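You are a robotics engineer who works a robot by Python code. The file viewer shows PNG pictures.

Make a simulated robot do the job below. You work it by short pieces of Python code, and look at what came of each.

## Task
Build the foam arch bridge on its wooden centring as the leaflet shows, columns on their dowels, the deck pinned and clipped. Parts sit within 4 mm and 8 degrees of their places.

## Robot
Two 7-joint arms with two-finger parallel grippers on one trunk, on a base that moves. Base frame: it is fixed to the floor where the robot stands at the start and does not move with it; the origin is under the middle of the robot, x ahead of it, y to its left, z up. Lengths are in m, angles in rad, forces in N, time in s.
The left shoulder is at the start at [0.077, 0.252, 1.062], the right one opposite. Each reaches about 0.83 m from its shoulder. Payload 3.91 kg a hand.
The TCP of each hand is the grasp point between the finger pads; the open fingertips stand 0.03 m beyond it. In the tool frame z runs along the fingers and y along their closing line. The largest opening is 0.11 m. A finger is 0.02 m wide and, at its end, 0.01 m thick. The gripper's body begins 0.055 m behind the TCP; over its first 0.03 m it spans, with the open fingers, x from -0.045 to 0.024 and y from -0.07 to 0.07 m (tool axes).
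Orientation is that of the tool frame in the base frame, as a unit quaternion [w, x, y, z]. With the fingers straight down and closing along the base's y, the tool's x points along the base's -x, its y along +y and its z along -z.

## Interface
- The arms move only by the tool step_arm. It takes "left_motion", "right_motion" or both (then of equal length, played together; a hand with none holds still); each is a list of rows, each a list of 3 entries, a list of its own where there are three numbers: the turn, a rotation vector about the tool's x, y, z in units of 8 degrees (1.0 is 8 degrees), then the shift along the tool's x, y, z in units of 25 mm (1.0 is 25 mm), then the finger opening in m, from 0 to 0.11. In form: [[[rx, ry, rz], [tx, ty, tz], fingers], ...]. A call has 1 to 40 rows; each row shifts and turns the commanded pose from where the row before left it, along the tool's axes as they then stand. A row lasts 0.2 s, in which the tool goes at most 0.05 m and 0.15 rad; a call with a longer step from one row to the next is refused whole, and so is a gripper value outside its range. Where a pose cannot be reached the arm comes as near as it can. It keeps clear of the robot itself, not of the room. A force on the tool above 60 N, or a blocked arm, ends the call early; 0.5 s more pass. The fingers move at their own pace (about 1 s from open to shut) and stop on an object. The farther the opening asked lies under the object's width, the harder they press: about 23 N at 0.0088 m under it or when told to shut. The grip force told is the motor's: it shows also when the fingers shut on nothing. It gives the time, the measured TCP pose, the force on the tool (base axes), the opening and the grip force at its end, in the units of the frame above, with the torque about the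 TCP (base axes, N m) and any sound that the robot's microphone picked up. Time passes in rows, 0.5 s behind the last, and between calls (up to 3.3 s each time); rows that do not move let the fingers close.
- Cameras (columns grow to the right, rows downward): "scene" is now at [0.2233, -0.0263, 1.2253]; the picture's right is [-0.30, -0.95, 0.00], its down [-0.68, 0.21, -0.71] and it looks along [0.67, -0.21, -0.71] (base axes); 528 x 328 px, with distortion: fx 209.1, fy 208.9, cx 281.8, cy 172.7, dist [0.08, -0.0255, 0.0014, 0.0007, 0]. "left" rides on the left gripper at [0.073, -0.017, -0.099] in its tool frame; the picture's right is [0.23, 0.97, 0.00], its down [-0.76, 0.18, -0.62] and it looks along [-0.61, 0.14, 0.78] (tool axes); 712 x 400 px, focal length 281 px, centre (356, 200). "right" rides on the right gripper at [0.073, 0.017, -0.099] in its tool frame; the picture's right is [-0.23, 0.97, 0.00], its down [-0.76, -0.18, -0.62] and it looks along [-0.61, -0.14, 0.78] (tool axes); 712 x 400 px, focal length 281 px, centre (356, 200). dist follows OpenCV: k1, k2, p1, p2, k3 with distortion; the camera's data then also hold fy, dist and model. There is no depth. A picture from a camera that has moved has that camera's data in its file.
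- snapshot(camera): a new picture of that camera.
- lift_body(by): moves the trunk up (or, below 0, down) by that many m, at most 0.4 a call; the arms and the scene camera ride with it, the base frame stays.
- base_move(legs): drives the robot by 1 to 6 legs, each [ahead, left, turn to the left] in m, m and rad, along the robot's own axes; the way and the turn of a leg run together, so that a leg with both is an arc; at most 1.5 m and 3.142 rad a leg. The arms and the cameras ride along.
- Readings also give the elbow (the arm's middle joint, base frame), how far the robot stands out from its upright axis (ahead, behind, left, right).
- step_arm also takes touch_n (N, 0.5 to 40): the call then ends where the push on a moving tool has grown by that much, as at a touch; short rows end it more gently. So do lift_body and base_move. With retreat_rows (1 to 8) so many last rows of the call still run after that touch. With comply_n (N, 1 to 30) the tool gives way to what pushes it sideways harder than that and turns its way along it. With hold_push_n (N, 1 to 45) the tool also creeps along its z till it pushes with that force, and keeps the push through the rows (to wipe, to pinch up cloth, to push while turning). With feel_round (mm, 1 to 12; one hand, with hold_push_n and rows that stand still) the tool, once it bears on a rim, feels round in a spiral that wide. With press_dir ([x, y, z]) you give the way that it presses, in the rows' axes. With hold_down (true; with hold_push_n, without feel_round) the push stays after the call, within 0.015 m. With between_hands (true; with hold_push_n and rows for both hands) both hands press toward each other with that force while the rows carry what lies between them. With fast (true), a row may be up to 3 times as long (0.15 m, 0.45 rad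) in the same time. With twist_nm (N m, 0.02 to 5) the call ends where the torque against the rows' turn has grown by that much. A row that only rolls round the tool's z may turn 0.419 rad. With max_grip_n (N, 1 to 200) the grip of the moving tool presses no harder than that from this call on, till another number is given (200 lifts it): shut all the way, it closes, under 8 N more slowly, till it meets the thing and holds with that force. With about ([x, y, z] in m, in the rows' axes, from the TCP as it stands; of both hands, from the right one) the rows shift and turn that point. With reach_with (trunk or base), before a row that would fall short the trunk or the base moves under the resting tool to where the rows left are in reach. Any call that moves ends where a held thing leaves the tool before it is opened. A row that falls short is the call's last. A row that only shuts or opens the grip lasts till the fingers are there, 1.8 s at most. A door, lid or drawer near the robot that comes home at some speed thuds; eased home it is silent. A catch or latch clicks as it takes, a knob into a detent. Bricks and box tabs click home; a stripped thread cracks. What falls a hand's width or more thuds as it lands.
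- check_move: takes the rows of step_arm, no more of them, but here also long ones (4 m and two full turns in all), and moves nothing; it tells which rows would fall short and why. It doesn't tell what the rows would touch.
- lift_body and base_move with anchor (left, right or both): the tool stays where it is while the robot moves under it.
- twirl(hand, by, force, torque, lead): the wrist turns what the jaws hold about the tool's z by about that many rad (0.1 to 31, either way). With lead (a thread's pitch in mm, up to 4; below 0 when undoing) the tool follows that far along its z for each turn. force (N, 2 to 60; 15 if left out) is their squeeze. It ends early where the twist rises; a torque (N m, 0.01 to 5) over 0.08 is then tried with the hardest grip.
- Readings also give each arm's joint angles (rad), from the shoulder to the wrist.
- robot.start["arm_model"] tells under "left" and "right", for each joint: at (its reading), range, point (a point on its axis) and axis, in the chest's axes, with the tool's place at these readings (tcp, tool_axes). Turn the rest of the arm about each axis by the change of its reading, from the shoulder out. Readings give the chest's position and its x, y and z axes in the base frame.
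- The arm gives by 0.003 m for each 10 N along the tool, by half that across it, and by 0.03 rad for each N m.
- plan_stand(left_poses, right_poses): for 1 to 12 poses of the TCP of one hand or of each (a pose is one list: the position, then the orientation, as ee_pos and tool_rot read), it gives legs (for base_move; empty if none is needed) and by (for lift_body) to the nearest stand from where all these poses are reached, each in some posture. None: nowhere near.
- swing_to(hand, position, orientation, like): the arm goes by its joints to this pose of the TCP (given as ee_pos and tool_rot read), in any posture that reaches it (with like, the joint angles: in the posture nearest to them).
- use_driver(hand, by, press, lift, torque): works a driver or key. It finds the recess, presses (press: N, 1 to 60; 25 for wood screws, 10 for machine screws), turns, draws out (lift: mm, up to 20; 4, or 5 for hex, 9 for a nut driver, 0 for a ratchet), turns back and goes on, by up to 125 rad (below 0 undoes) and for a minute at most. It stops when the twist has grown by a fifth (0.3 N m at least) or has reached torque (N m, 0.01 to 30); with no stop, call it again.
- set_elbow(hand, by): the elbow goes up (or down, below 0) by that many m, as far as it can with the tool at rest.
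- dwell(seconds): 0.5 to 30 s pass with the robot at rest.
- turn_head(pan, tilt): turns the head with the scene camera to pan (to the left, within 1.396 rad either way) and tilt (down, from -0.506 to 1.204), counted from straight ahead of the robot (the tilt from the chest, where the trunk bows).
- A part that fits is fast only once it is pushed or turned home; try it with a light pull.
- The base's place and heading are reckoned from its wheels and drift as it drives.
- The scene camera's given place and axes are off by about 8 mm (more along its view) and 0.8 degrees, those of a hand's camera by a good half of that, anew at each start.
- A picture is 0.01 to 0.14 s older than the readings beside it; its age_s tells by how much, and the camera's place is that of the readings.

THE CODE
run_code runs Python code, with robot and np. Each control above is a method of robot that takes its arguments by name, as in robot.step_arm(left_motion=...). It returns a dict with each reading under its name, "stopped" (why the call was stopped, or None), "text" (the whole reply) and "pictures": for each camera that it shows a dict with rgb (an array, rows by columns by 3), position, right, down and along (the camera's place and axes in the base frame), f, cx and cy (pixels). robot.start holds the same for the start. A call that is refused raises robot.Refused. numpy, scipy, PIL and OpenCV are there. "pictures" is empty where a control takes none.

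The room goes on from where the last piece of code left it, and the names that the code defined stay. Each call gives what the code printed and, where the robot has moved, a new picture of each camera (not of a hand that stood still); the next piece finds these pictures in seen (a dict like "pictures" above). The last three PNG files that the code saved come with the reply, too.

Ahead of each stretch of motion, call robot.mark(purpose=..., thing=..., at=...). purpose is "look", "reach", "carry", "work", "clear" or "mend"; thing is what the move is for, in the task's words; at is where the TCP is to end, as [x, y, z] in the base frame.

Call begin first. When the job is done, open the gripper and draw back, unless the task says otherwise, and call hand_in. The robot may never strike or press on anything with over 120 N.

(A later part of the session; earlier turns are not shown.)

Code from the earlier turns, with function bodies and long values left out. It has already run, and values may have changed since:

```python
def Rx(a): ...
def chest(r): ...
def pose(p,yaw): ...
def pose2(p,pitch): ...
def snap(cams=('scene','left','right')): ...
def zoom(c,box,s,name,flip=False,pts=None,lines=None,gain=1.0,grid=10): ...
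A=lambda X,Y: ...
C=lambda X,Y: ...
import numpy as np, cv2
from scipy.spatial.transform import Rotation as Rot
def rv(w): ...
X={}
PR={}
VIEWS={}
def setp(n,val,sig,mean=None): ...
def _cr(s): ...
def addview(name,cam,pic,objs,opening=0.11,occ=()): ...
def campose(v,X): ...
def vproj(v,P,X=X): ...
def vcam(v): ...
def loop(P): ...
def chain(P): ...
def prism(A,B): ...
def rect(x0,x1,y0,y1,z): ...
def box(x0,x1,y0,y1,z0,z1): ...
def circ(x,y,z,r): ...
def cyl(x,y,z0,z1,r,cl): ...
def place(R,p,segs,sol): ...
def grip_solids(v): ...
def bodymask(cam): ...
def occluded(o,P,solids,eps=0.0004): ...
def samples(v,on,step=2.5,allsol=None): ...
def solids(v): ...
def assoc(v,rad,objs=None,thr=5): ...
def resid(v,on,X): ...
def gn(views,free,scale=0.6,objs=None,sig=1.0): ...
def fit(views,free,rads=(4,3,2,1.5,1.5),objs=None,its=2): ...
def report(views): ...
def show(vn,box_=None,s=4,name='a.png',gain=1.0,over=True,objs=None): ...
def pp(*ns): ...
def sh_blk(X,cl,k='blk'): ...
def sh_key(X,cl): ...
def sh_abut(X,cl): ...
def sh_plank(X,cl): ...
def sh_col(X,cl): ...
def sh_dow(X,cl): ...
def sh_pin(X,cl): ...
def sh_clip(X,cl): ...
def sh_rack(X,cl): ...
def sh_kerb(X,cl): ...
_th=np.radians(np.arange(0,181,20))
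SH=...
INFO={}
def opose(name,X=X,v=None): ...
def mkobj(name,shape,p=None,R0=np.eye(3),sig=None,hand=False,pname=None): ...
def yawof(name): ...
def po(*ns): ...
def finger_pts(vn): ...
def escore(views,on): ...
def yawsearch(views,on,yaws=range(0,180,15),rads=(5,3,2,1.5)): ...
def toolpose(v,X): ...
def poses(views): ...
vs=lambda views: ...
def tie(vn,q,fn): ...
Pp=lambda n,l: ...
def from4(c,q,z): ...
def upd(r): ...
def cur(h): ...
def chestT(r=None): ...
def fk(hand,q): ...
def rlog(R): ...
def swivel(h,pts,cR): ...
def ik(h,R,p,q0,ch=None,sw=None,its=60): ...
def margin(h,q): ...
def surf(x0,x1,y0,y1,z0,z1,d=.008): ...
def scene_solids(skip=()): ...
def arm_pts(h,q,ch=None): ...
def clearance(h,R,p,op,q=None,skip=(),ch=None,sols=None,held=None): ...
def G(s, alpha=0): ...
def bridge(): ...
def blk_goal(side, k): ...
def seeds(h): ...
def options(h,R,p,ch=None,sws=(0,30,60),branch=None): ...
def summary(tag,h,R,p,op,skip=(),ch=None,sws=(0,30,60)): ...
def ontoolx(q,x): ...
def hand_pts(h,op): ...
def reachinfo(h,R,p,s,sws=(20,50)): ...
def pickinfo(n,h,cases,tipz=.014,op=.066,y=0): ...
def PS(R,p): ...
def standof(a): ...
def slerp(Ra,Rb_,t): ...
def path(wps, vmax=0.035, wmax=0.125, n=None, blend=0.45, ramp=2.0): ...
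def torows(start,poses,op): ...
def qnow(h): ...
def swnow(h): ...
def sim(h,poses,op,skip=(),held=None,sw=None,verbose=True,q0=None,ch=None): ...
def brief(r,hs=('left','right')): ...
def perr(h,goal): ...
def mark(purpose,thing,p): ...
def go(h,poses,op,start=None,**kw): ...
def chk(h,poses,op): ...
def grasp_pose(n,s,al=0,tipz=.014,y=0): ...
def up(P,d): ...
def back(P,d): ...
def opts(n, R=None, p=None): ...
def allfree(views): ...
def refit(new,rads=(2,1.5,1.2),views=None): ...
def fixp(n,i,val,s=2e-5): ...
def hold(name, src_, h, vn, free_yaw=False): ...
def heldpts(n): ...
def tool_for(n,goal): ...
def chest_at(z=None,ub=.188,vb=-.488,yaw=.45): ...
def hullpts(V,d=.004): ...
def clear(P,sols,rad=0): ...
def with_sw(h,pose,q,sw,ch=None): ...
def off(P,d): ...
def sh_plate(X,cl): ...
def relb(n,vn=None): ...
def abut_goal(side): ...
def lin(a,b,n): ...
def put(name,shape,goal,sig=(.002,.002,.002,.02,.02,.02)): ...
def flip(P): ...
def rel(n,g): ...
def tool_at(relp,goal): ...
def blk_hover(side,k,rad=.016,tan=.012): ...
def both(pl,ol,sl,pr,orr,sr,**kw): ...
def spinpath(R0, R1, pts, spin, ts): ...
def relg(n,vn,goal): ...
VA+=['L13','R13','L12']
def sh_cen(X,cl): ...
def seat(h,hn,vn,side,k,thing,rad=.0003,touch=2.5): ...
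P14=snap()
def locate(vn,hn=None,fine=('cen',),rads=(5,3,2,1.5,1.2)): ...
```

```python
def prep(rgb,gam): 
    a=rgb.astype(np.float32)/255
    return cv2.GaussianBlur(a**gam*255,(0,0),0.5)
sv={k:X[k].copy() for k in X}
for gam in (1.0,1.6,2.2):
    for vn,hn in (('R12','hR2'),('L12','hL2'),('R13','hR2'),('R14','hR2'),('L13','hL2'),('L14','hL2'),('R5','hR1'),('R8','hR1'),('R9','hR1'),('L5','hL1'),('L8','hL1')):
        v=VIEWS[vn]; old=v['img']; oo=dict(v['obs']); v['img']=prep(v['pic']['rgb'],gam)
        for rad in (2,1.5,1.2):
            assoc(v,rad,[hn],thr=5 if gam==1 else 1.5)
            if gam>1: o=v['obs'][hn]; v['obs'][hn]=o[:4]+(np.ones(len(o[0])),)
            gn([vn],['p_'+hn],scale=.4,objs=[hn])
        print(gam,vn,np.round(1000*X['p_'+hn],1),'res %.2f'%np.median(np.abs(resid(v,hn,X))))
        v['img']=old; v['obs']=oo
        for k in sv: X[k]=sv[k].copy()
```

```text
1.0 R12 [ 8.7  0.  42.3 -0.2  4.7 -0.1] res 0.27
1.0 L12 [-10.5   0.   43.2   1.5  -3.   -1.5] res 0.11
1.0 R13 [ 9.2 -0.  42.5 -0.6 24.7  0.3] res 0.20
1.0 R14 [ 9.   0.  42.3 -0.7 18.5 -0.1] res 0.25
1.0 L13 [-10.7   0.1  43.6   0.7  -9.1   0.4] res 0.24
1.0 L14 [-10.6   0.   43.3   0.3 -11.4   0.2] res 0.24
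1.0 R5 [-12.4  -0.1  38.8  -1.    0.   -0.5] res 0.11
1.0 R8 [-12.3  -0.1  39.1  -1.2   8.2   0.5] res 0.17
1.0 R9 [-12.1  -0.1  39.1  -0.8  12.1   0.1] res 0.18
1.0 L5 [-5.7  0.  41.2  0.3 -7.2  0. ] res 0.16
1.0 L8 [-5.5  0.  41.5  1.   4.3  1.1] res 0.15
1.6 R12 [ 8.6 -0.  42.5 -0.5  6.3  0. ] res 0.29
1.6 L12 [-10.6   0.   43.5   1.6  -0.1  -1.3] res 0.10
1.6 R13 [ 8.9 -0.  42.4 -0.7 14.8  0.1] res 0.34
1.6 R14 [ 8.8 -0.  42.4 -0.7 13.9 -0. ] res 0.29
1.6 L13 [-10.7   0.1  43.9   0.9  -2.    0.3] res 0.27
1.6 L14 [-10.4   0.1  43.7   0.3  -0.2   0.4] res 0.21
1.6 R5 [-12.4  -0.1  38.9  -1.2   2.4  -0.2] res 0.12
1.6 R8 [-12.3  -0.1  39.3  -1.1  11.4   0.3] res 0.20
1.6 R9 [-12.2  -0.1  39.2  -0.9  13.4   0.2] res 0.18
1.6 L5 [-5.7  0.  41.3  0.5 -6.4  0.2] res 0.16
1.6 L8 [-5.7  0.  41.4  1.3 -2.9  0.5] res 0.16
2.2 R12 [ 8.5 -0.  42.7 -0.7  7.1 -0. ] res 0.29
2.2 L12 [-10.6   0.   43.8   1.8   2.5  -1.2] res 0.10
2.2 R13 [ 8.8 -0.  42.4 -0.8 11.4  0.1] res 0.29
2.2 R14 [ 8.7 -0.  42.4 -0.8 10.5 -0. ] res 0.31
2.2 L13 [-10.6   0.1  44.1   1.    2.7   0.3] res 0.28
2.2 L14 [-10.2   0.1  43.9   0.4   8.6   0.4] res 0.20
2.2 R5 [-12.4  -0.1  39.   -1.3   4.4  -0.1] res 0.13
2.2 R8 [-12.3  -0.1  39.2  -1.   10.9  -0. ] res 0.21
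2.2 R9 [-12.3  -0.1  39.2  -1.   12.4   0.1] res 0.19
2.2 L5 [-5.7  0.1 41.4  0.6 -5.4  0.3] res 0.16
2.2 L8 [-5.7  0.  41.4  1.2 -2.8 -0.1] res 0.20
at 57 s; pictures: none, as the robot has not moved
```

```python
c=toolpose(VIEWS['R14'],X); mark('carry','pink block',c[1]-[0,0,.002])
r=go('right',lin(c,off(c,[0,0,-.0036]),3),0,start=c,touch_n=4); brief(r,('right',))
P15=snap(('right',)); addview('R15','right',P15['right'],VIEWS['R14']['objs'],.05,occ=['abR']); locate('R15','hR2'); print(relg('hR2','R15',blk_goal(-1,0)))
```

```text
right t=58.8 p [ 0.6545 -0.791   0.8846] open 0.0495 grip 8.8 F [0.5 0.6 0.6] q [1.077, 0.567, -0.682, 1.365, -1.492, 1.504, -1.339] sw -38 armclr (0.0801, 'dow2')
stopped: stopped in row 3 (right hand): the force on the tool changed by as much as was asked; the commanded pose now lies on the row's line, as far along as the tool got | chest [ 0.218 -0.52   1.202] | ["right joints allow a turn about the tool's z of: [4.363, -1.571]", "stopped in row 3 (right hand): the force on the tool changed by as much as was asked; the commanded pose now lies on the row's line, as far along as the tool got"]
R15 hR2:214/0.29 rack:75/0.16 blueB:128/0.15 blueR:156/0.24 plate:13/0.56 clip:75/0.11 cen:268/0.24 dv [-1.  -1.8 -1.  -0.5 -2.6 -0.7]
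('depth,tang,rad mm', array([0. , 1.9, 1. ]), 'deg', array([-0.66,  0.11, -0.1 ]))
at 59 s; pictures: scene
```

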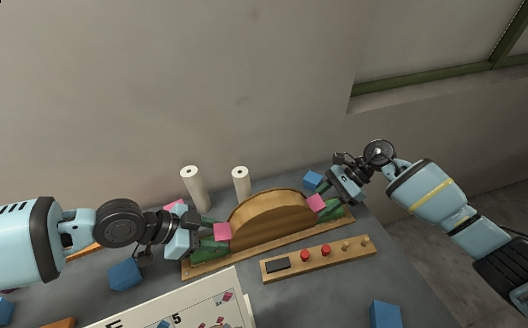

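```python
_addview=addview
def addview(*a,**k):
    v=_addview(*a,**k)
    if v['cam']!='scene': PR['v_'+v['name']][1][:]=[.0009]*3+[.0022]*3
    return v
for vn in VA:
    if VIEWS[vn]['cam']!='scene': PR['v_'+vn][1][:]=[.0009]*3+[.0022]*3
put('L0b','blk',blk_goal(1,0)); put('R0b','blk',blk_goal(-1,0))
cL,cRr=toolpose(VIEWS['L14'],X),toolpose(VIEWS['R15'],X)
gL=grasp_pose('blueM',1,-20,.015); gR=grasp_pose('blueB',-1,25,.0155)
wl=[cL,back(cL,.07),(slerp(cL[0],gL[0],.6),np.array([.66,-.36,.965])),back(gL,.06)]
wr=[cRr,back(cRr,.075),(slerp(cRr[0],gR[0],.6),np.array([.71,-.86,.94])),back(gR,.06)]
n=max(len(path(wl)),len(path(wr))); pL=path(wl,n=n); pR=path(wr,n=n)
_,q1=sim('left',pL[1:]+[back(gL,.03),gL],.066,skip=['blueM']); _,q2=sim('right',pR[1:]+[back(gR,.03),gR],.066,skip=['blueB']); t1,t2=chk('left',pL+[back(gL,.03),gL],.066),chk('right',pR+[back(gR,.03),gR],.066); print(t1,t2)
for h,nm,g,q,side in (('left','blueM',gL,q1,1),('right','blueB',gR,q2,-1)):
    rp=rel(nm,g); t=tool_at(rp,blk_goal(side,1)); hv=off(t,blk_hover(side,1,.012,.009))
    w=[g,up(g,.07),(slerp(g[0],t[0],.65),(g[1]+2*hv[1])/3*[1,1,0]+[0,side*.03,.97]),off(hv,[0,side*.02,.025]),hv]
    sim(h,path(w)[2:]+[t],.05,skip=[nm],q0=q,held=opts(nm,*rp))
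```

```text
left 15 rows sw None fing 7 L0b@0 body 41 pinkC@14 cam 76 abL@0 arm 40 leaf@0 | ikerr 0.0001 end q [ 1.94  0.83 -2.14  1.84  1.43 -1.38  0.03] swivel 22 minmargin j3 0.42
right 15 rows sw None fing 7 R0b@0 body 26 R0b@14 cam 33 wall@14 arm 57 R0b@14 | ikerr 0.0001 end q [ 1.26  0.43 -0.86  1.14 -2.1   1.23 -0.42] swivel -36 minmargin j6 0.42
every row is in reach every row is in reach
left 13 rows sw None fing 5 cen@12 body 48 L0b@12 cam 90 L0b@12 held 0 cen@12 arm 53 leaf@12 | ikerr 0.0001 end q [ 1.83  0.85 -1.84  1.99  1.56 -0.61 -0.29] swivel 8 minmargin j4 0.43
right 23 rows sw None fing 5 cen@22 body 41 R0b@0 cam 33 wall@0 held 0 cen@22 arm 69 R0b@22 | ikerr 0.0001 end q [ 1.05  0.39 -0.45  1.56 -1.89  1.81  2.02] swivel -56 minmargin j6 0.11
at 59 s; pictures: scene
```

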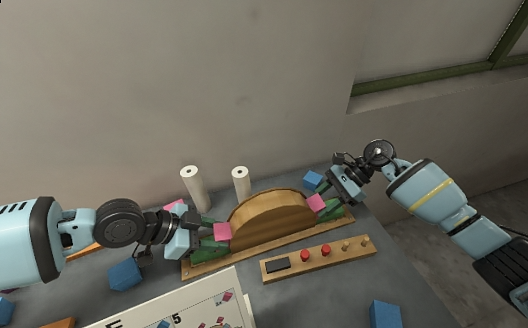

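```python
mark('clear','pink blocks',cL[1]); r=both([cL],.066,cL,[cRr],.066,cRr)
mark('reach','blue blocks',gL[1]); r=both(pL,.066,cL,pR,.066,cRr); brief(r); perr('left',pL[-1]); perr('right',pR[-1])
P16=snap()
addview('L16','left',P16['left'],['blueM','plank1','plank2','pinkA','blueA'],.066); addview('R16','right',P16['right'],['blueB','plate','abR','rack'],.066,occ=['cen','R0b'])
addview('S16','scene',P16['scene'],['plate','cen','abL','L0b','col1','col2','pinkC','rack','blueR','R0b'],occ=['leaf'])
locate('L16');locate('R16'); fit(['S16'],['v_S16','p_L0b','p_R0b'],rads=(2,1.5,1.2)); report(['S16'])
print(relg('L0b',None,blk_goal(1,0)),relg('R0b',None,blk_goal(-1,0)))
show('S16',(170,150,380,290),7,'a.png',gain=1.3)
```

```text
left t=62.7 p [ 0.6733 -0.3075  0.9008] open 0.0658 grip 0.0 F [ 0.9 -0.3 -0.4] q [2.012, 0.819, -2.059, 1.861, 1.517, -1.504, 0.023] sw 18 armclr (0.0685, 'col1')
right t=62.7 p [ 0.7559 -0.8524  0.8954] open 0.0653 grip 0.1 F [ 0.  -0.3  0.6] q [1.274, 0.529, -0.834, 1.318, -2.049, 1.332, -0.349] sw -35 armclr (0.0834, 'R0b')
stopped: None | chest [ 0.218 -0.52   1.204] | ["left joints allow a turn about the tool's z of: [2.967, -2.967]", "right joints allow a turn about the tool's z of: [3.84, -2.618]"]
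left err mm [1.6 0.8 2.1] deg [0.34 0.08 0.12]
right err mm [ 1.9 -0.3 -0.8] deg [ 0.31  0.12 -0.08]
L16 blueM:133/0.19 plank2:174/0.07 dv [0.4 0.9 1.3 1.5 0.  0.4]
R16 blueB:139/0.09 plate:55/0.20 abR:8/0.64 rack:2/0.28 dv [-0.6  0.6 -0.  -0.1  0.1 -0. ]
S16 plate:161/0.14 cen:225/0.22 abL:62/0.17 L0b:39/0.11 col1:84/0.11 col2:59/0.10 pinkC:37/0.10 rack:164/0.10 blueR:37/0.13 R0b:30/0.12 dv [ 0.1 -0.  -0.3  0.2 -0.1 -0.9]
('depth,tang,rad mm', array([0. , 0.1, 1.4]), 'deg', array([-0.15,  0.21,  0.07])) ('depth,tang,rad mm', array([0.1, 0.5, 1.7]), 'deg', array([ 0.09, -0.03, -0.05]))
at 63 s; pictures: scene, right, left, a.png
```

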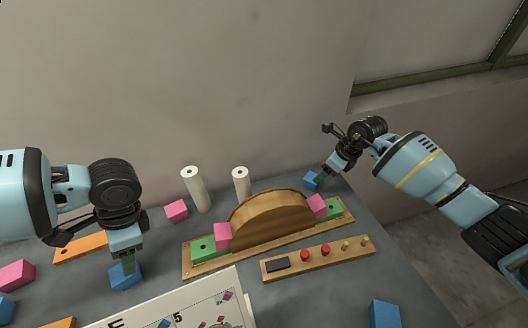

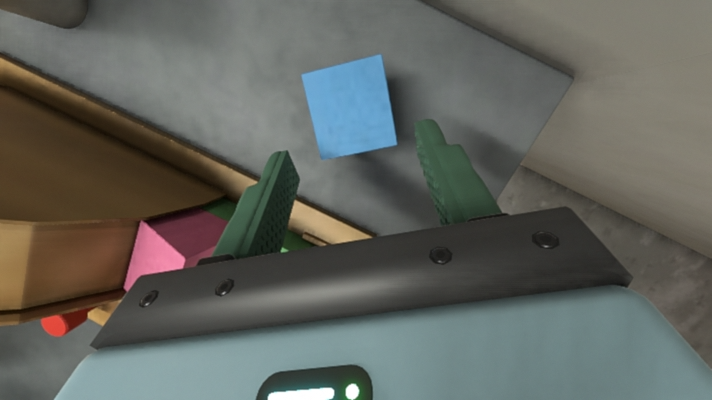

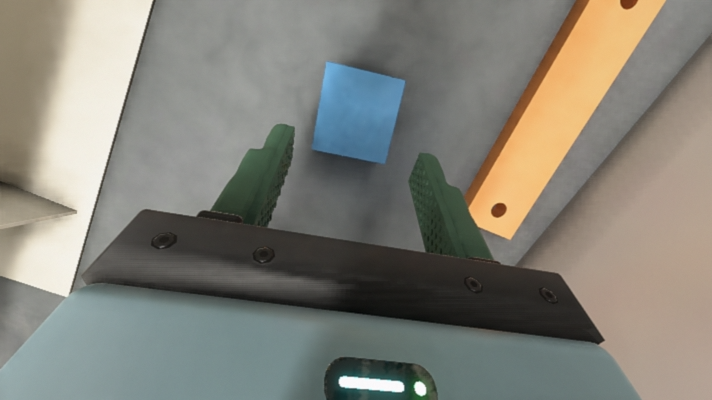

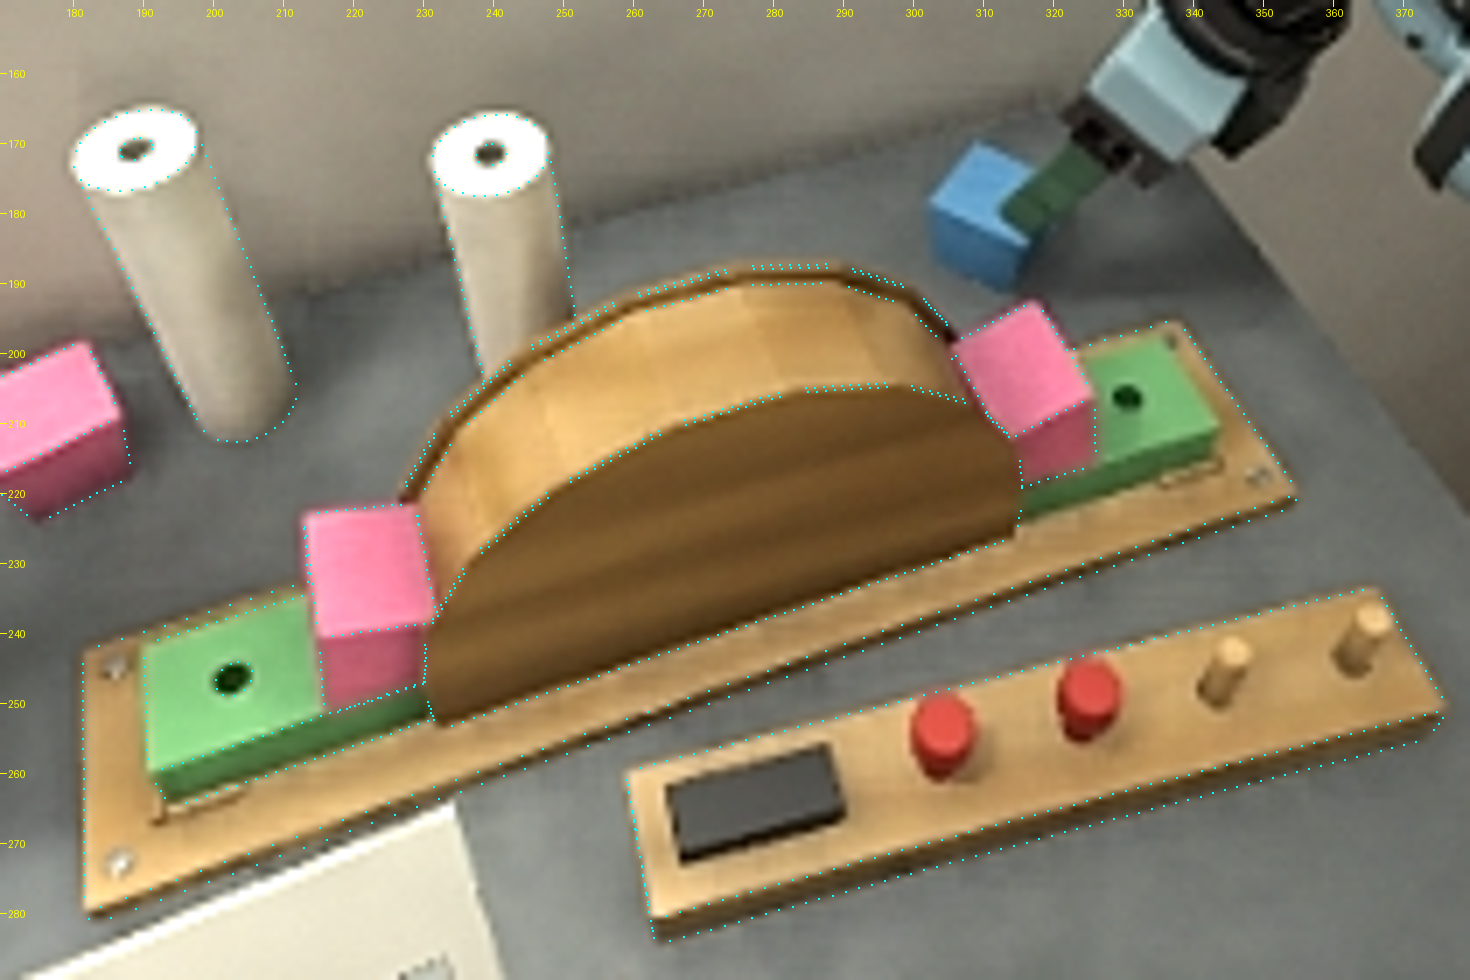

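```python
def hold(name,src_,h,vn,ysig=.00015):
    Rt,pt=toolpose(VIEWS[vn],X); Ro,po_=opose(src_); R=Rt.T@Ro; p=Rt.T@(po_-pt)
    s=np.sign(R[1,0]); ex=np.array([0,s,0.]); ez=R[:,2]-ex*(ex@R[:,2]); ez/=np.linalg.norm(ez); R=np.array([ex,np.cross(ez,ex),ez]).T; p[1]=0
    mkobj(name,INFO[src_]['shape'],p,R0=R,sig=[.001,ysig,.001,.003,.006,.003],hand=True); INFO[src_]['gone']=True; VIEWS[vn]['objs'].append(name)
def inworld(n,vn):
    R,p=opose(n,X,VIEWS[vn]); print(n,'world',p,np.round(np.degrees(Rot.from_matrix(R).as_euler('ZYX')),2),'in hand',np.round(X['p_'+n]*1000,1))
gL=grasp_pose('blueM',1,-20,.015); gR=grasp_pose('blueB',-1,25,.0155)
sL=toolpose(VIEWS['L16'],X); sR=toolpose(VIEWS['R16'],X)
pL=path([sL,back(gL,.03),gL],n=5); pR=path([sR,back(gR,.03),gR],n=5)
mark('reach','blue blocks',gL[1])
r=both(pL+[gL]*2,[.066]*6+[0],sL,pR+[gR]*2,[.066]*6+[0],sR,max_grip_n=12); brief(r); perr('left',gL); perr('right',gR)
P17=snap(('left','right'))
addview('L17','left',P17['left'],['plank2'],.05); addview('R17','right',P17['right'],['plate','R0b'],.05,occ=['cen','abR'])
hold('hL3','blueM','left','L17'); hold('hR3','blueB','right','R17'); locate('L17','hL3'); locate('R17','hR3'); inworld('hL3','L17'); inworld('hR3','R17')
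cL,cRr=toolpose(VIEWS['L17'],X),toolpose(VIEWS['R17'],X)
def carry_wps(c,hn,side,k,zv=.97,fl=False):
    goal=blk_goal(side,k); t=tool_for(hn,flip(goal) if fl else goal); hv=off(t,blk_hover(side,k,.012,.009))
    return [c,up(c,.07),(slerp(c[0],t[0],.65),(c[1]+2*hv[1])/3*[1,1,0]+[0,side*.03,zv]),off(hv,[0,side*.02,.025]),hv],t
wl,tL=carry_wps(cL,'hL3',1,1); wr,tR=carry_wps(cRr,'hR3',-1,1)
n=max(len(path(wl)),len(path(wr))); pL=path(wl,n=n); pR=path(wr,n=n)
w1,_=sim('left',pL[2:],.05,held=heldpts('hL3')); w2,_=sim('right',pR[2:],.05,held=heldpts('hR3')); t1,t2=chk('left',pL+[tL],0),chk('right',pR+[tR],0); print(t1,t2)
ok=lambda w:min(a[0] for a in w.values())>.002 and w['arm'][0]>.025
if t1==t2=='every row is in reach' and ok(w1) and ok(w2) and min(r['left_opening'],r['right_opening'])>.048:
    mark('carry','blue blocks',tL[1]); r=both(pL,0,cL,pR,0,cRr); brief(r); P18=snap()
```

```text
left t=65.1 p [ 0.6666 -0.2893  0.8426] open 0.0495 grip 11.4 F [-0.2  0.1 -0.4] q [1.929, 0.833, -2.119, 1.833, 1.424, -1.389, 0.021] sw 21 armclr (0.0653, 'leaf')
right t=65.1 p [ 0.7738 -0.8347  0.843 ] open 0.0497 grip 11.0 F [ 0.3  0.1 -0.3] q [1.264, 0.433, -0.876, 1.152, -2.091, 1.225, -0.412] sw -35 armclr (0.0546, 'R0b')
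stopped: None | chest [ 0.218 -0.52   1.203] | ["left joints allow a turn about the tool's z of: [2.967, -2.967]", "right joints allow a turn about the tool's z of: [3.84, -2.618]"]
left err mm [ 1.6 -0.4  0.3] deg [-0.3  -0.27 -0.1 ]
right err mm [-0.4  2.   1.2] deg [-0.11  0.25  0.08]
L17 plank2:135/0.06 hL3:180/0.14 dv [ 0.1 -1.1  0.2  0.4 -1.3 -0.3]
R17 plate:33/0.17 R0b:48/0.14 hR3:159/0.16 dv [-0.9 -0.8 -0.9  0.4 -0.5 -0.4]
hL3 world [ 0.6622 -0.2794  0.7981] [19.01 -0.03 -0.14] in hand [-4.5  0.  44.1 -0.  -1.2  1.2]
hR3 world [ 0.7834 -0.8293  0.7986] [127.37   0.13   0.01] in hand [-7.2 -0.1 44.9 -2.3  0.3 -0.7]
left 22 rows sw None fing 17 cen@21 body 55 L0b@21 cam 96 L0b@21 held 5 cen@21 arm 56 leaf@21 | ikerr 0.0000 end q [ 1.83  0.88 -1.81  2.01  1.58 -0.64 -0.3 ] swivel 7 minmargin j4 0.43
right 22 rows sw None fing 18 cen@21 body 39 R0b@0 cam 33 wall@0 held 5 cen@21 arm 76 R0b@0 | ikerr 0.0001 end q [ 1.07  0.42 -0.46  1.56 -1.84  1.81  2.04] swivel -54 minmargin j6 0.13
every row is in reach every row is in reach
left t=70.2 p [ 0.6539 -0.5058  0.9431] open 0.0495 grip 10.8 F [ 0.2  0.1 -0.3] q [1.845, 0.88, -1.801, 2.019, 1.59, -0.651, -0.3] sw 7 armclr (0.0554, 'leaf')
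right t=70.2 p [ 0.656  -0.776   0.9416] open 0.0497 grip 11.2 F [ 0.5 -1.4  0.2] q [1.176, 0.546, -0.675, 1.566, -1.681, 1.646, 2.072] sw -41 armclr (0.082, 'R0b')
stopped: None | chest [ 0.22  -0.519  1.2  ] | ["left joints allow a turn about the tool's z of: [2.618, -3.316]", "right joints allow a turn about the tool's z of: [0.873, -5.061]"]
at 70 s; pictures: scene, right, left
```

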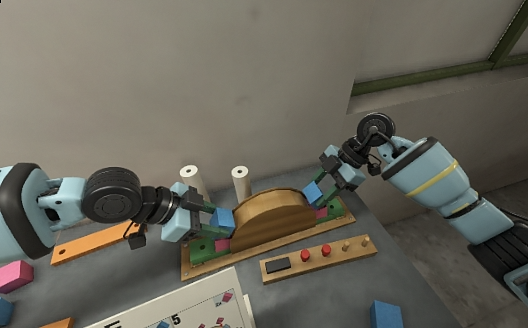

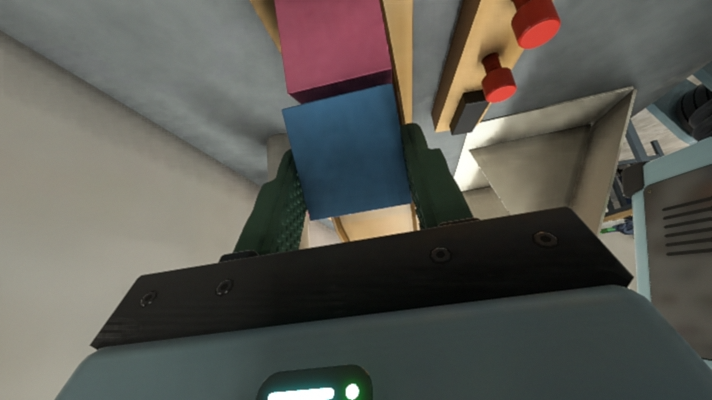

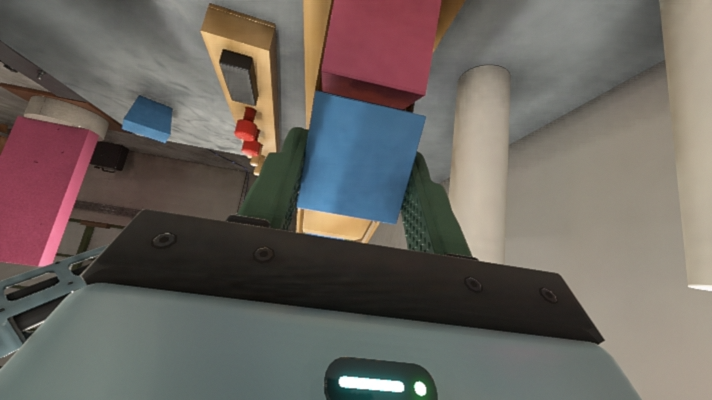

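```python
addview('L18','left',P18['left'],['hL3','plate','L0b','col1','col2','rack','blueR','clip','cen'],.05,occ=['leaf','abL']); addview('R18','right',P18['right'],['hR3','rack','plate','clip','R0b','cen'],.05,occ=['abR','col2'])
locate('L18','hL3',fine=('cen','L0b')); locate('R18','hR3',fine=('cen','R0b'))
for i in range(2): fit(['L18','R18','S16','R17'],['v_L18','v_R18','v_R17','p_L0b','p_R0b','p_hL3','p_hR3'],rads=(2.5,1.5,1.2))
report(['L18','R18'])
print(relg('L0b',None,blk_goal(1,0)),relg('R0b',None,blk_goal(-1,0))); print(relg('hL3','L18',blk_goal(1,1)),relg('hR3','R18',blk_goal(-1,1)))
show('L18',(180,0,540,260),4,'a.png',gain=1.2);show('R18',(220,0,580,260),4,'b.png',gain=1.4)
```

```text
L18 hL3:178/0.23 plate:27/0.18 col1:56/0.13 col2:95/0.34 rack:171/0.14 blueR:77/0.20 clip:90/0.29 L0b:111/0.89 cen:132/0.27 dv [-0.4 -0.   0.3  2.   0.4  0.1]
R18 hR3:183/0.21 rack:75/0.15 plate:22/0.10 clip:67/0.23 R0b:97/0.24 cen:125/0.17 dv [ 0.2  0.  -0.5 -1.2 -1.  -0.9]
L18 hL3:178/0.23 plate:28/0.22 col1:56/0.13 col2:96/0.31 rack:171/0.14 blueR:78/0.20 clip:90/0.28 L0b:159/0.15 cen:129/0.22 dv [-0.5  0.   0.3  1.4  0.2 -0.2]
R18 hR3:158/0.30 rack:76/0.15 plate:23/0.08 clip:70/0.15 R0b:122/0.08 cen:131/0.22 dv [ 0.1  0.8 -0.8 -0.9 -0.9 -0.2]
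('depth,tang,rad mm', array([-0.4, -1.7,  0.7]), 'deg', array([-1.31,  0.04, -0.16])) ('depth,tang,rad mm', array([-0.5,  1.1,  1. ]), 'deg', array([-0.29,  0.47, -0.16]))
('depth,tang,rad mm', array([-1., -9., 12.]), 'deg', array([0.39, 0.35, 0.02])) ('depth,tang,rad mm', array([ 1.4,  7.9, 10.6]), 'deg', array([0.  , 0.03, 0.12]))
at 70 s; pictures: a.png, b.png
```

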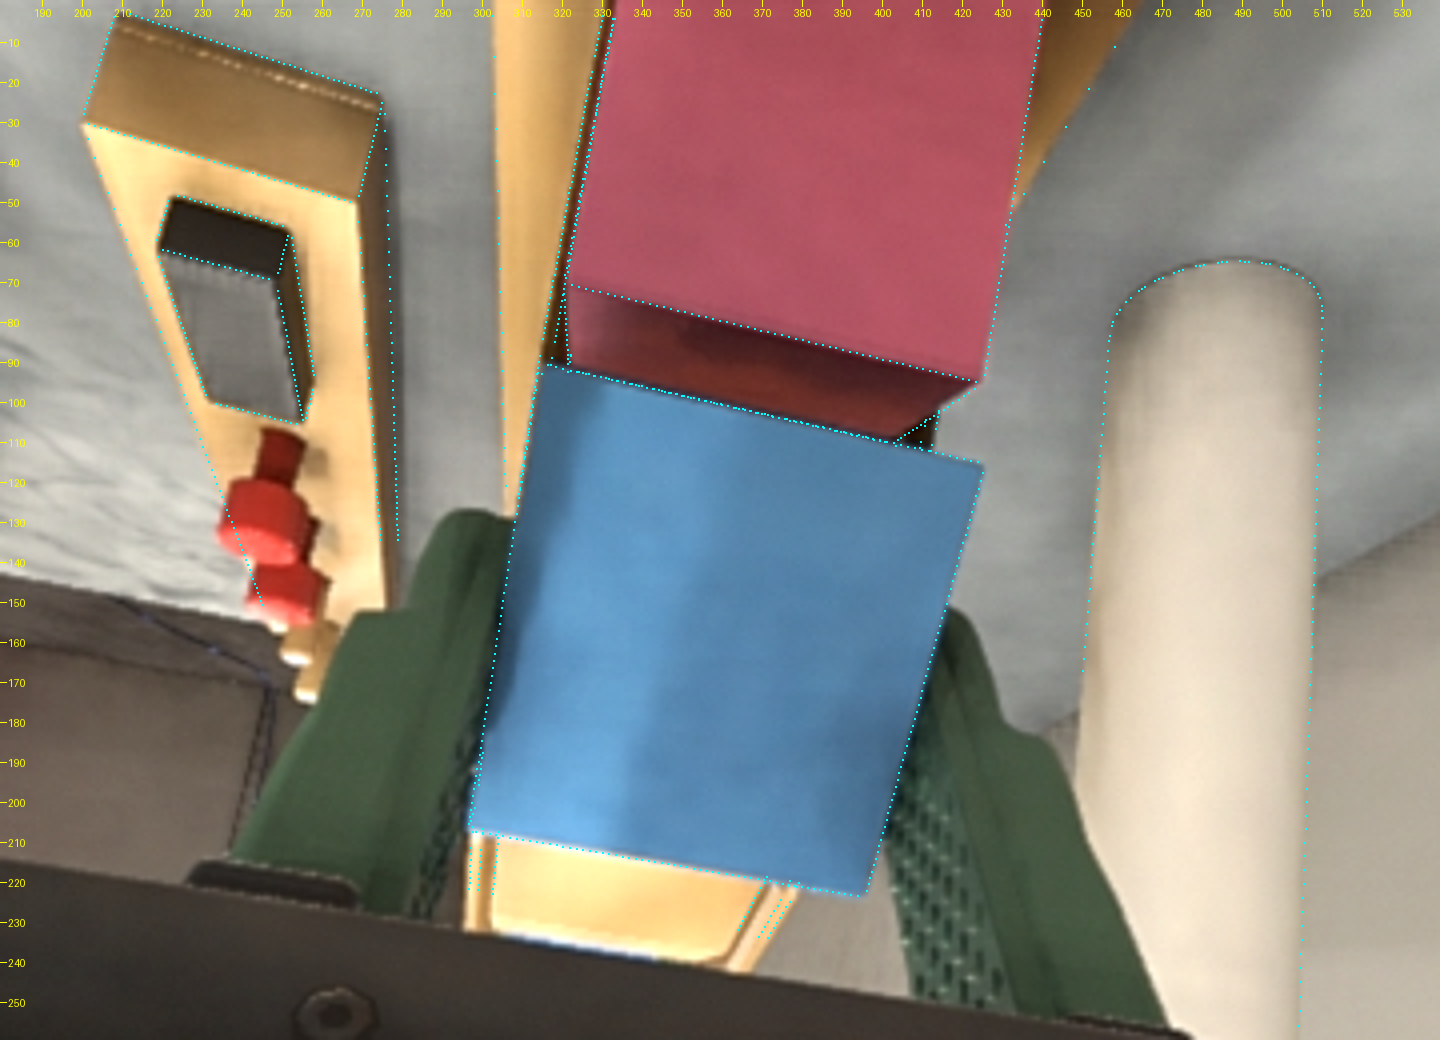

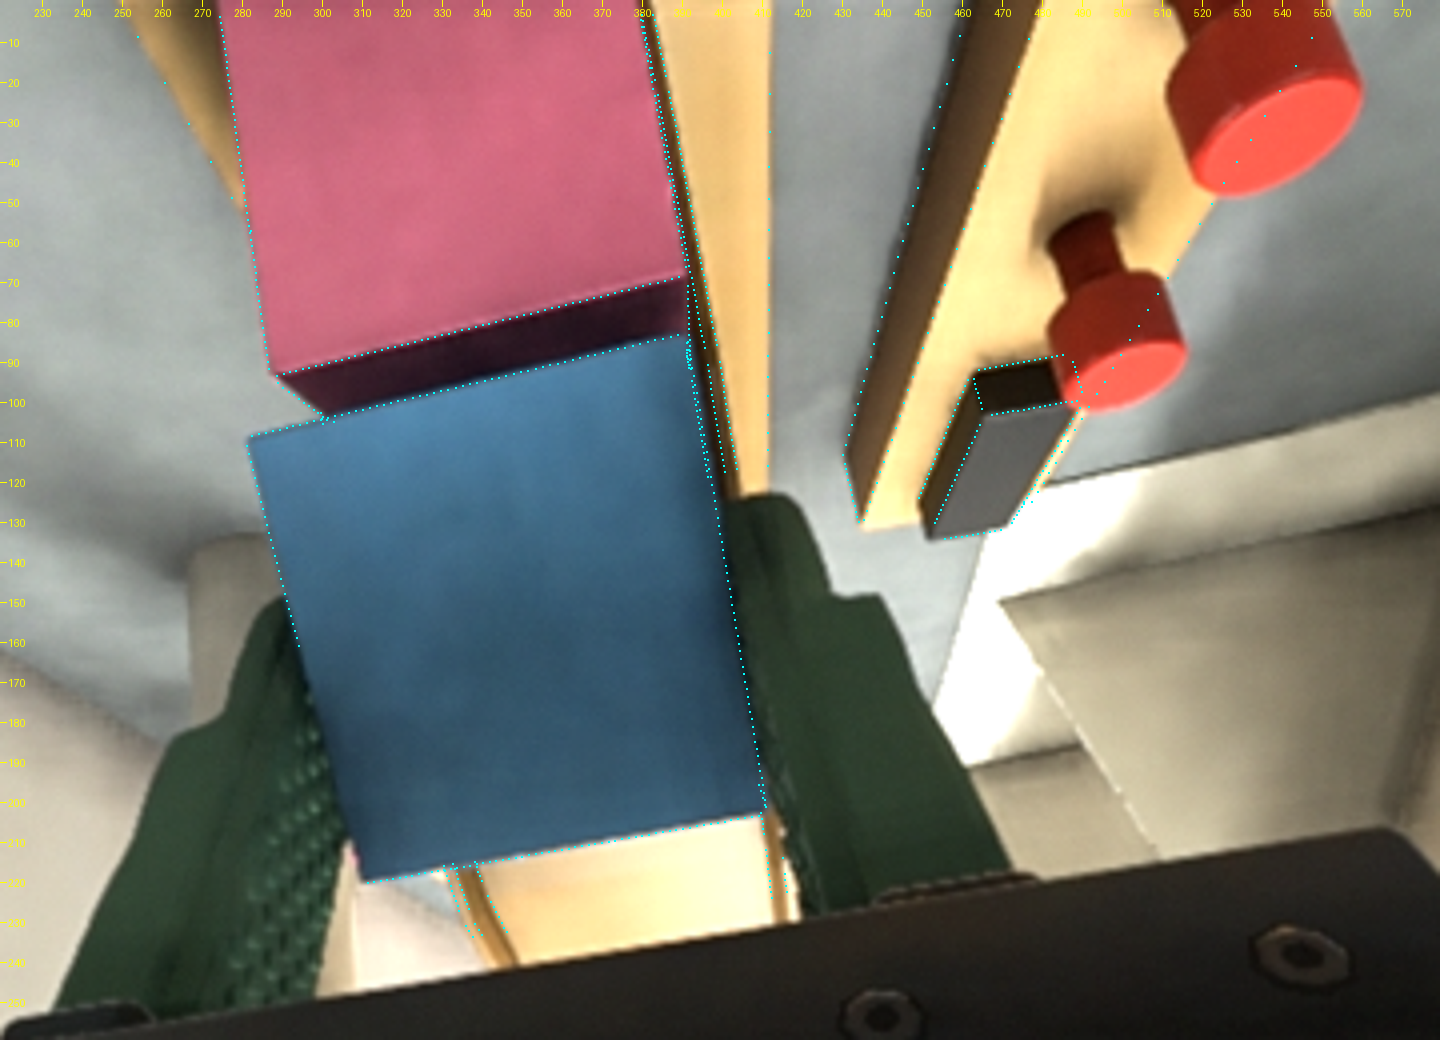

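```python
ZC=.0412; RIN=.1154
def blk_goal(side,k):
    Rb,pb=bridge(); th=np.radians(80-20*k)*side; R=Rx(-th)
    return Rb@R,pb+Rb@(np.array([0,0,ZC])+R@[0,0,RIN*np.cos(np.radians(10))])
print(relg('L0b',None,blk_goal(1,0)),relg('R0b',None,blk_goal(-1,0)))
seat('left','hL3','L18',1,1,'blue block',touch=3); seat('right','hR3','R18',-1,1,'blue block',touch=3)
P19=snap()
addview('L19','left',P19['left'],VIEWS['L18']['objs'],.05,occ=['leaf','abL']); addview('R19','right',P19['right'],VIEWS['R18']['objs'],.05,occ=['abR','col2'])
locate('L19','hL3',fine=('cen','L0b')); locate('R19','hR3',fine=('cen','R0b')); print(relg('hL3','L19',blk_goal(1,1)),relg('hR3','R19',blk_goal(-1,1)))
```

```text
('depth,tang,rad mm', array([-0.4, -0.8,  0.3]), 'deg', array([-1.31,  0.04, -0.16])) ('depth,tang,rad mm', array([-0.5,  0.2,  0.5]), 'deg', array([-0.29,  0.47, -0.16]))
left t=72.4 p [ 0.6561 -0.5111  0.9291] open 0.0495 grip 10.9 F [0.2 0.9 1.5] q [1.817, 0.857, -1.826, 1.997, 1.553, -0.604, -0.286] sw 8 armclr (0.053, 'leaf')
stopped: stopped in row 7 (left hand): the force on the tool changed by as much as was asked; the commanded pose now lies on the row's line, as far along as the tool got | chest [ 0.218 -0.52   1.202] | ["left joints allow a turn about the tool's z of: [2.618, -3.316]", "stopped in row 7 (left hand): the force on the tool changed by as much as was asked; the commanded pose now lies on the row's line, as far along as the tool got"]
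right t=74.6 p [ 0.653  -0.7727  0.9291] open 0.0497 grip 11.3 F [0.9 0.6 0. ] q [1.15, 0.545, -0.688, 1.562, -1.695, 1.621, 2.061] sw -41 armclr (0.0784, 'R0b')
stopped: stopped in row 7 (right hand): the force on the tool changed by as much as was asked; the commanded pose now lies on the row's line, as far along as the tool got | chest [ 0.218 -0.52   1.202] | ["right joints allow a turn about the tool's z of: [0.873, -5.061]", "stopped in row 7 (right hand): the force on the tool changed by as much as was asked; the commanded pose now lies on the row's line, as far along as the tool got"]
L19 hL3:180/0.16 plate:26/0.20 col1:50/0.15 col2:87/0.42 rack:178/0.15 blueR:81/0.18 clip:93/0.28 L0b:126/0.21 cen:131/0.32 dv [ 1.1 -0.2  0.4  0.   0.5 -1. ]
R19 hR3:184/0.18 rack:76/0.15 plate:22/0.12 clip:61/0.21 R0b:121/0.16 cen:135/0.18 dv [-0.5  0.3  0.3 -2.5 -0.5 -0.3]
('depth,tang,rad mm', array([0.1, 0.5, 0.4]), 'deg', array([-0.29, -0.25, -0.01])) ('depth,tang,rad mm', array([-0.7, -0.1,  0.3]), 'deg', array([-0.04, -0.13,  0.25]))
at 75 s; pictures: scene, right, left
```

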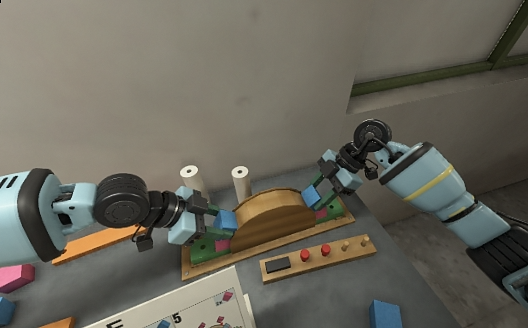

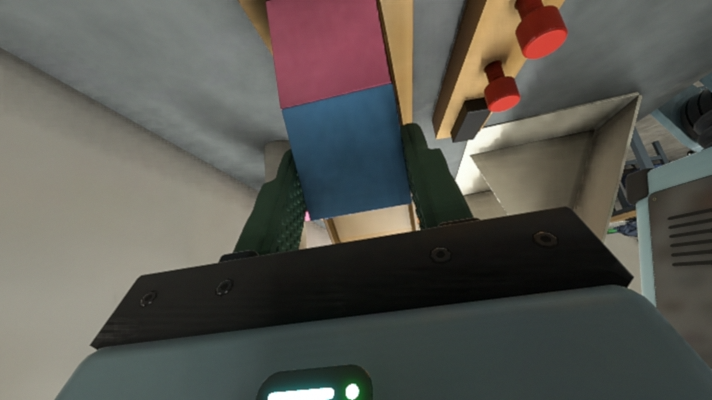

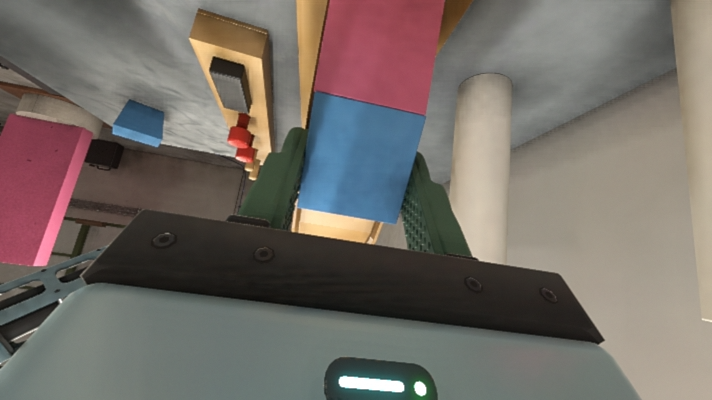

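```python
put('L1b','blk',blk_goal(1,1)); put('R1b','blk',blk_goal(-1,1))
cL,cRr=toolpose(VIEWS['L19'],X),toolpose(VIEWS['R19'],X)
gL=grasp_pose('pinkC',1,40,.018); gR=grasp_pose('blueR',-1,-15,.014)
wl=[cL,back(cL,.075),(slerp(cL[0],gL[0],.7),np.array([.745,-.345,.96])),back(gL,.06)]
wr=[cRr,back(cRr,.075),(slerp(cRr[0],gR[0],.6),np.array([.50,-.85,.97])),back(gR,.06)]
n=max(len(path(wl)),len(path(wr))); pL=path(wl,n=n); pR=path(wr,n=n)
_,q1=sim('left',pL[1:]+[back(gL,.03),gL],.064,skip=['pinkC']); _,q2=sim('right',pR[1:]+[back(gR,.03),gR],.066,skip=['blueR']); t1,t2=chk('left',pL+[back(gL,.03),gL],.066),chk('right',pR+[back(gR,.03),gR],.066); print(t1,t2)
rp=rel('pinkC',gL); t=tool_at(rp,blk_goal(-1,2)); hv=off(t,blk_hover(-1,2,.012,.009)); print(hv[1])
w=[gL,off(gL,[-.02,.03,.06]),(slerp(gL[0],t[0],.3),np.array([.69,-.42,1.03])),(slerp(gL[0],t[0],.8),np.array([.655,-.66,1.045])),off(hv,[0,-.008,.03]),hv]
sim('left',path(w)[2:]+[t],.05,skip=['pinkC'],q0=q1,held=opts('pinkC',*rp))
rp=rel('blueR',gR); t=tool_at(rp,blk_goal(-1,3)); hv=off(t,blk_hover(-1,3,.012,.009))
w=[gR,back(gR,.07),(slerp(gR[0],t[0],.65),np.array([.56,-.78,1.04])),off(hv,[0,-.01,.03]),hv]
sim('right',path(w)[2:]+[t],.05,skip=['blueR'],q0=q2,held=opts('blueR',*rp))
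```

```text
left 14 rows sw None fing 7 L1b@0 body 9 wall@13 cam 31 plank2@13 arm 21 leaf@13 | ikerr 0.0001 end q [ 1.61  0.93 -1.75  1.43  2.06 -0.59 -0.96] swivel 12 minmargin j4 0.44
right 14 rows sw None fing 7 R1b@0 body 64 rack@13 cam 45 dow2@13 arm 96 R0b@0 | ikerr 0.0000 end q [ 0.71  0.99 -0.85  2.34 -1.98  1.7   1.45] swivel -20 minmargin j4 0.12
every row is in reach every row is in reach
[ 0.6545 -0.7275  0.9862]
left 18 rows sw None fing 6 cen@17 body 31 wall@0 cam 92 plank2@0 held 0 R1b@17 arm 46 leaf@0 | ikerr 0.0001 end q [ 2.04 -0.17 -1.88  1.1   1.83 -1.34 -0.13] swivel 19 minmargin j2 0.22
right 13 rows sw None fing 6 cen@12 body 62 R1b@12 cam 73 R1b@12 held 0 cen@12 arm 71 R0b@12 | ikerr 0.0001 end q [ 1.24  0.43 -0.72  1.65 -1.72  1.67  2.29] swivel -44 minmargin j6 0.08
at 75 s; pictures: scene
```

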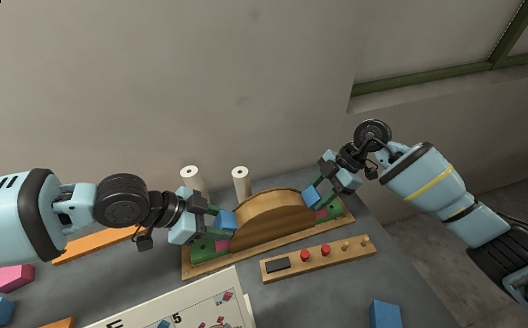

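```python
mark('clear','blue blocks',cL[1]); r=both([cL],.064,cL,[cRr],.066,cRr)
mark('reach','pink block',gL[1]); r=both(pL,.064,cL,pR,.066,cRr); brief(r); perr('left',pL[-1]); perr('right',pR[-1])
P20=snap()
addview('L20','left',P20['left'],['pinkC','col1','plank2','plate','abL','L0b'],.064,occ=['cen','L1b']); addview('R20','right',P20['right'],['blueR','rack'],.066)
addview('S20','scene',P20['scene'],['plate','cen','abL','abR','L0b','col2','rack','R0b','L1b','R1b'],occ=['leaf'])
locate('L20');locate('R20'); fit(['S20'],['v_S20','p_L1b','p_R1b'],rads=(2,1.5,1.2)); report(['S20'])
print(relg('L1b',None,blk_goal(1,1)),relg('R1b',None,blk_goal(-1,1)))
sim('left',[back(gL,.03),gL],.064,skip=['pinkC'])
show('S20',(170,150,380,290),7,'a.png',gain=1.3); show('L20',(100,0,600,260),3,'b.png',gain=1.2)
```

```text
left t=78.2 p [ 0.7924 -0.331   0.8866] open 0.0634 grip 0.0 F [-0.6 -0.4  0.9] q [1.67, 1.07, -1.712, 1.543, 2.051, -0.679, -0.953] sw 11 armclr (0.0373, 'leaf')
right t=78.2 p [ 0.4003 -0.8144  0.9   ] open 0.0656 grip 0.0 F [0.1 0.1 0.1] q [0.93, 1.056, -0.897, 2.388, -1.777, 1.735, 1.522] sw -16 armclr (0.1285, 'R1b')
stopped: None | chest [ 0.218 -0.52   1.203] | ["left joints allow a turn about the tool's z of: [2.094, -4.363]", "right joints allow a turn about the tool's z of: [1.571, -4.538]"]
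left err mm [0.1 2.2 0.5] deg [-0.24 -0.18  0.06]
right err mm [ 1.5 -0.8 -0.1] deg [-0.02  0.13 -0.24]
L20 pinkC:156/0.22 col1:67/0.12 plank2:42/0.12 plate:135/0.12 abL:195/0.30 L0b:142/0.23 dv [-0.   1.1 -0.2 -1.9 -1.2 -0.3]
R20 blueR:166/0.20 rack:93/0.10 dv [-0.   0.  -0.9 -1.2 -1.   0. ]
S20 plate:161/0.13 cen:203/0.25 abL:62/0.15 abR:44/0.14 L0b:33/0.36 col2:59/0.10 rack:164/0.09 R0b:13/0.14 L1b:49/0.16 R1b:42/0.20 dv [ 0.1 -0.1 -0.2 -0.1 -0.1 -1.2]
('depth,tang,rad mm', array([0.2, 0.4, 0.9]), 'deg', array([ 0.12, -0.21, -0.14])) ('depth,tang,rad mm', array([-0.5, -0.7,  2. ]), 'deg', array([0.33, 0.18, 0.24]))
left 2 rows sw None fing 11 table@1 body 9 wall@1 cam 31 plank2@1 arm 20 leaf@1 | ikerr 0.0000 end q [ 1.6   0.93 -1.73  1.43  2.05 -0.6  -0.96] swivel 12 minmargin j5 0.82
at 78 s; pictures: scene, right, left, a.png, b.png
```

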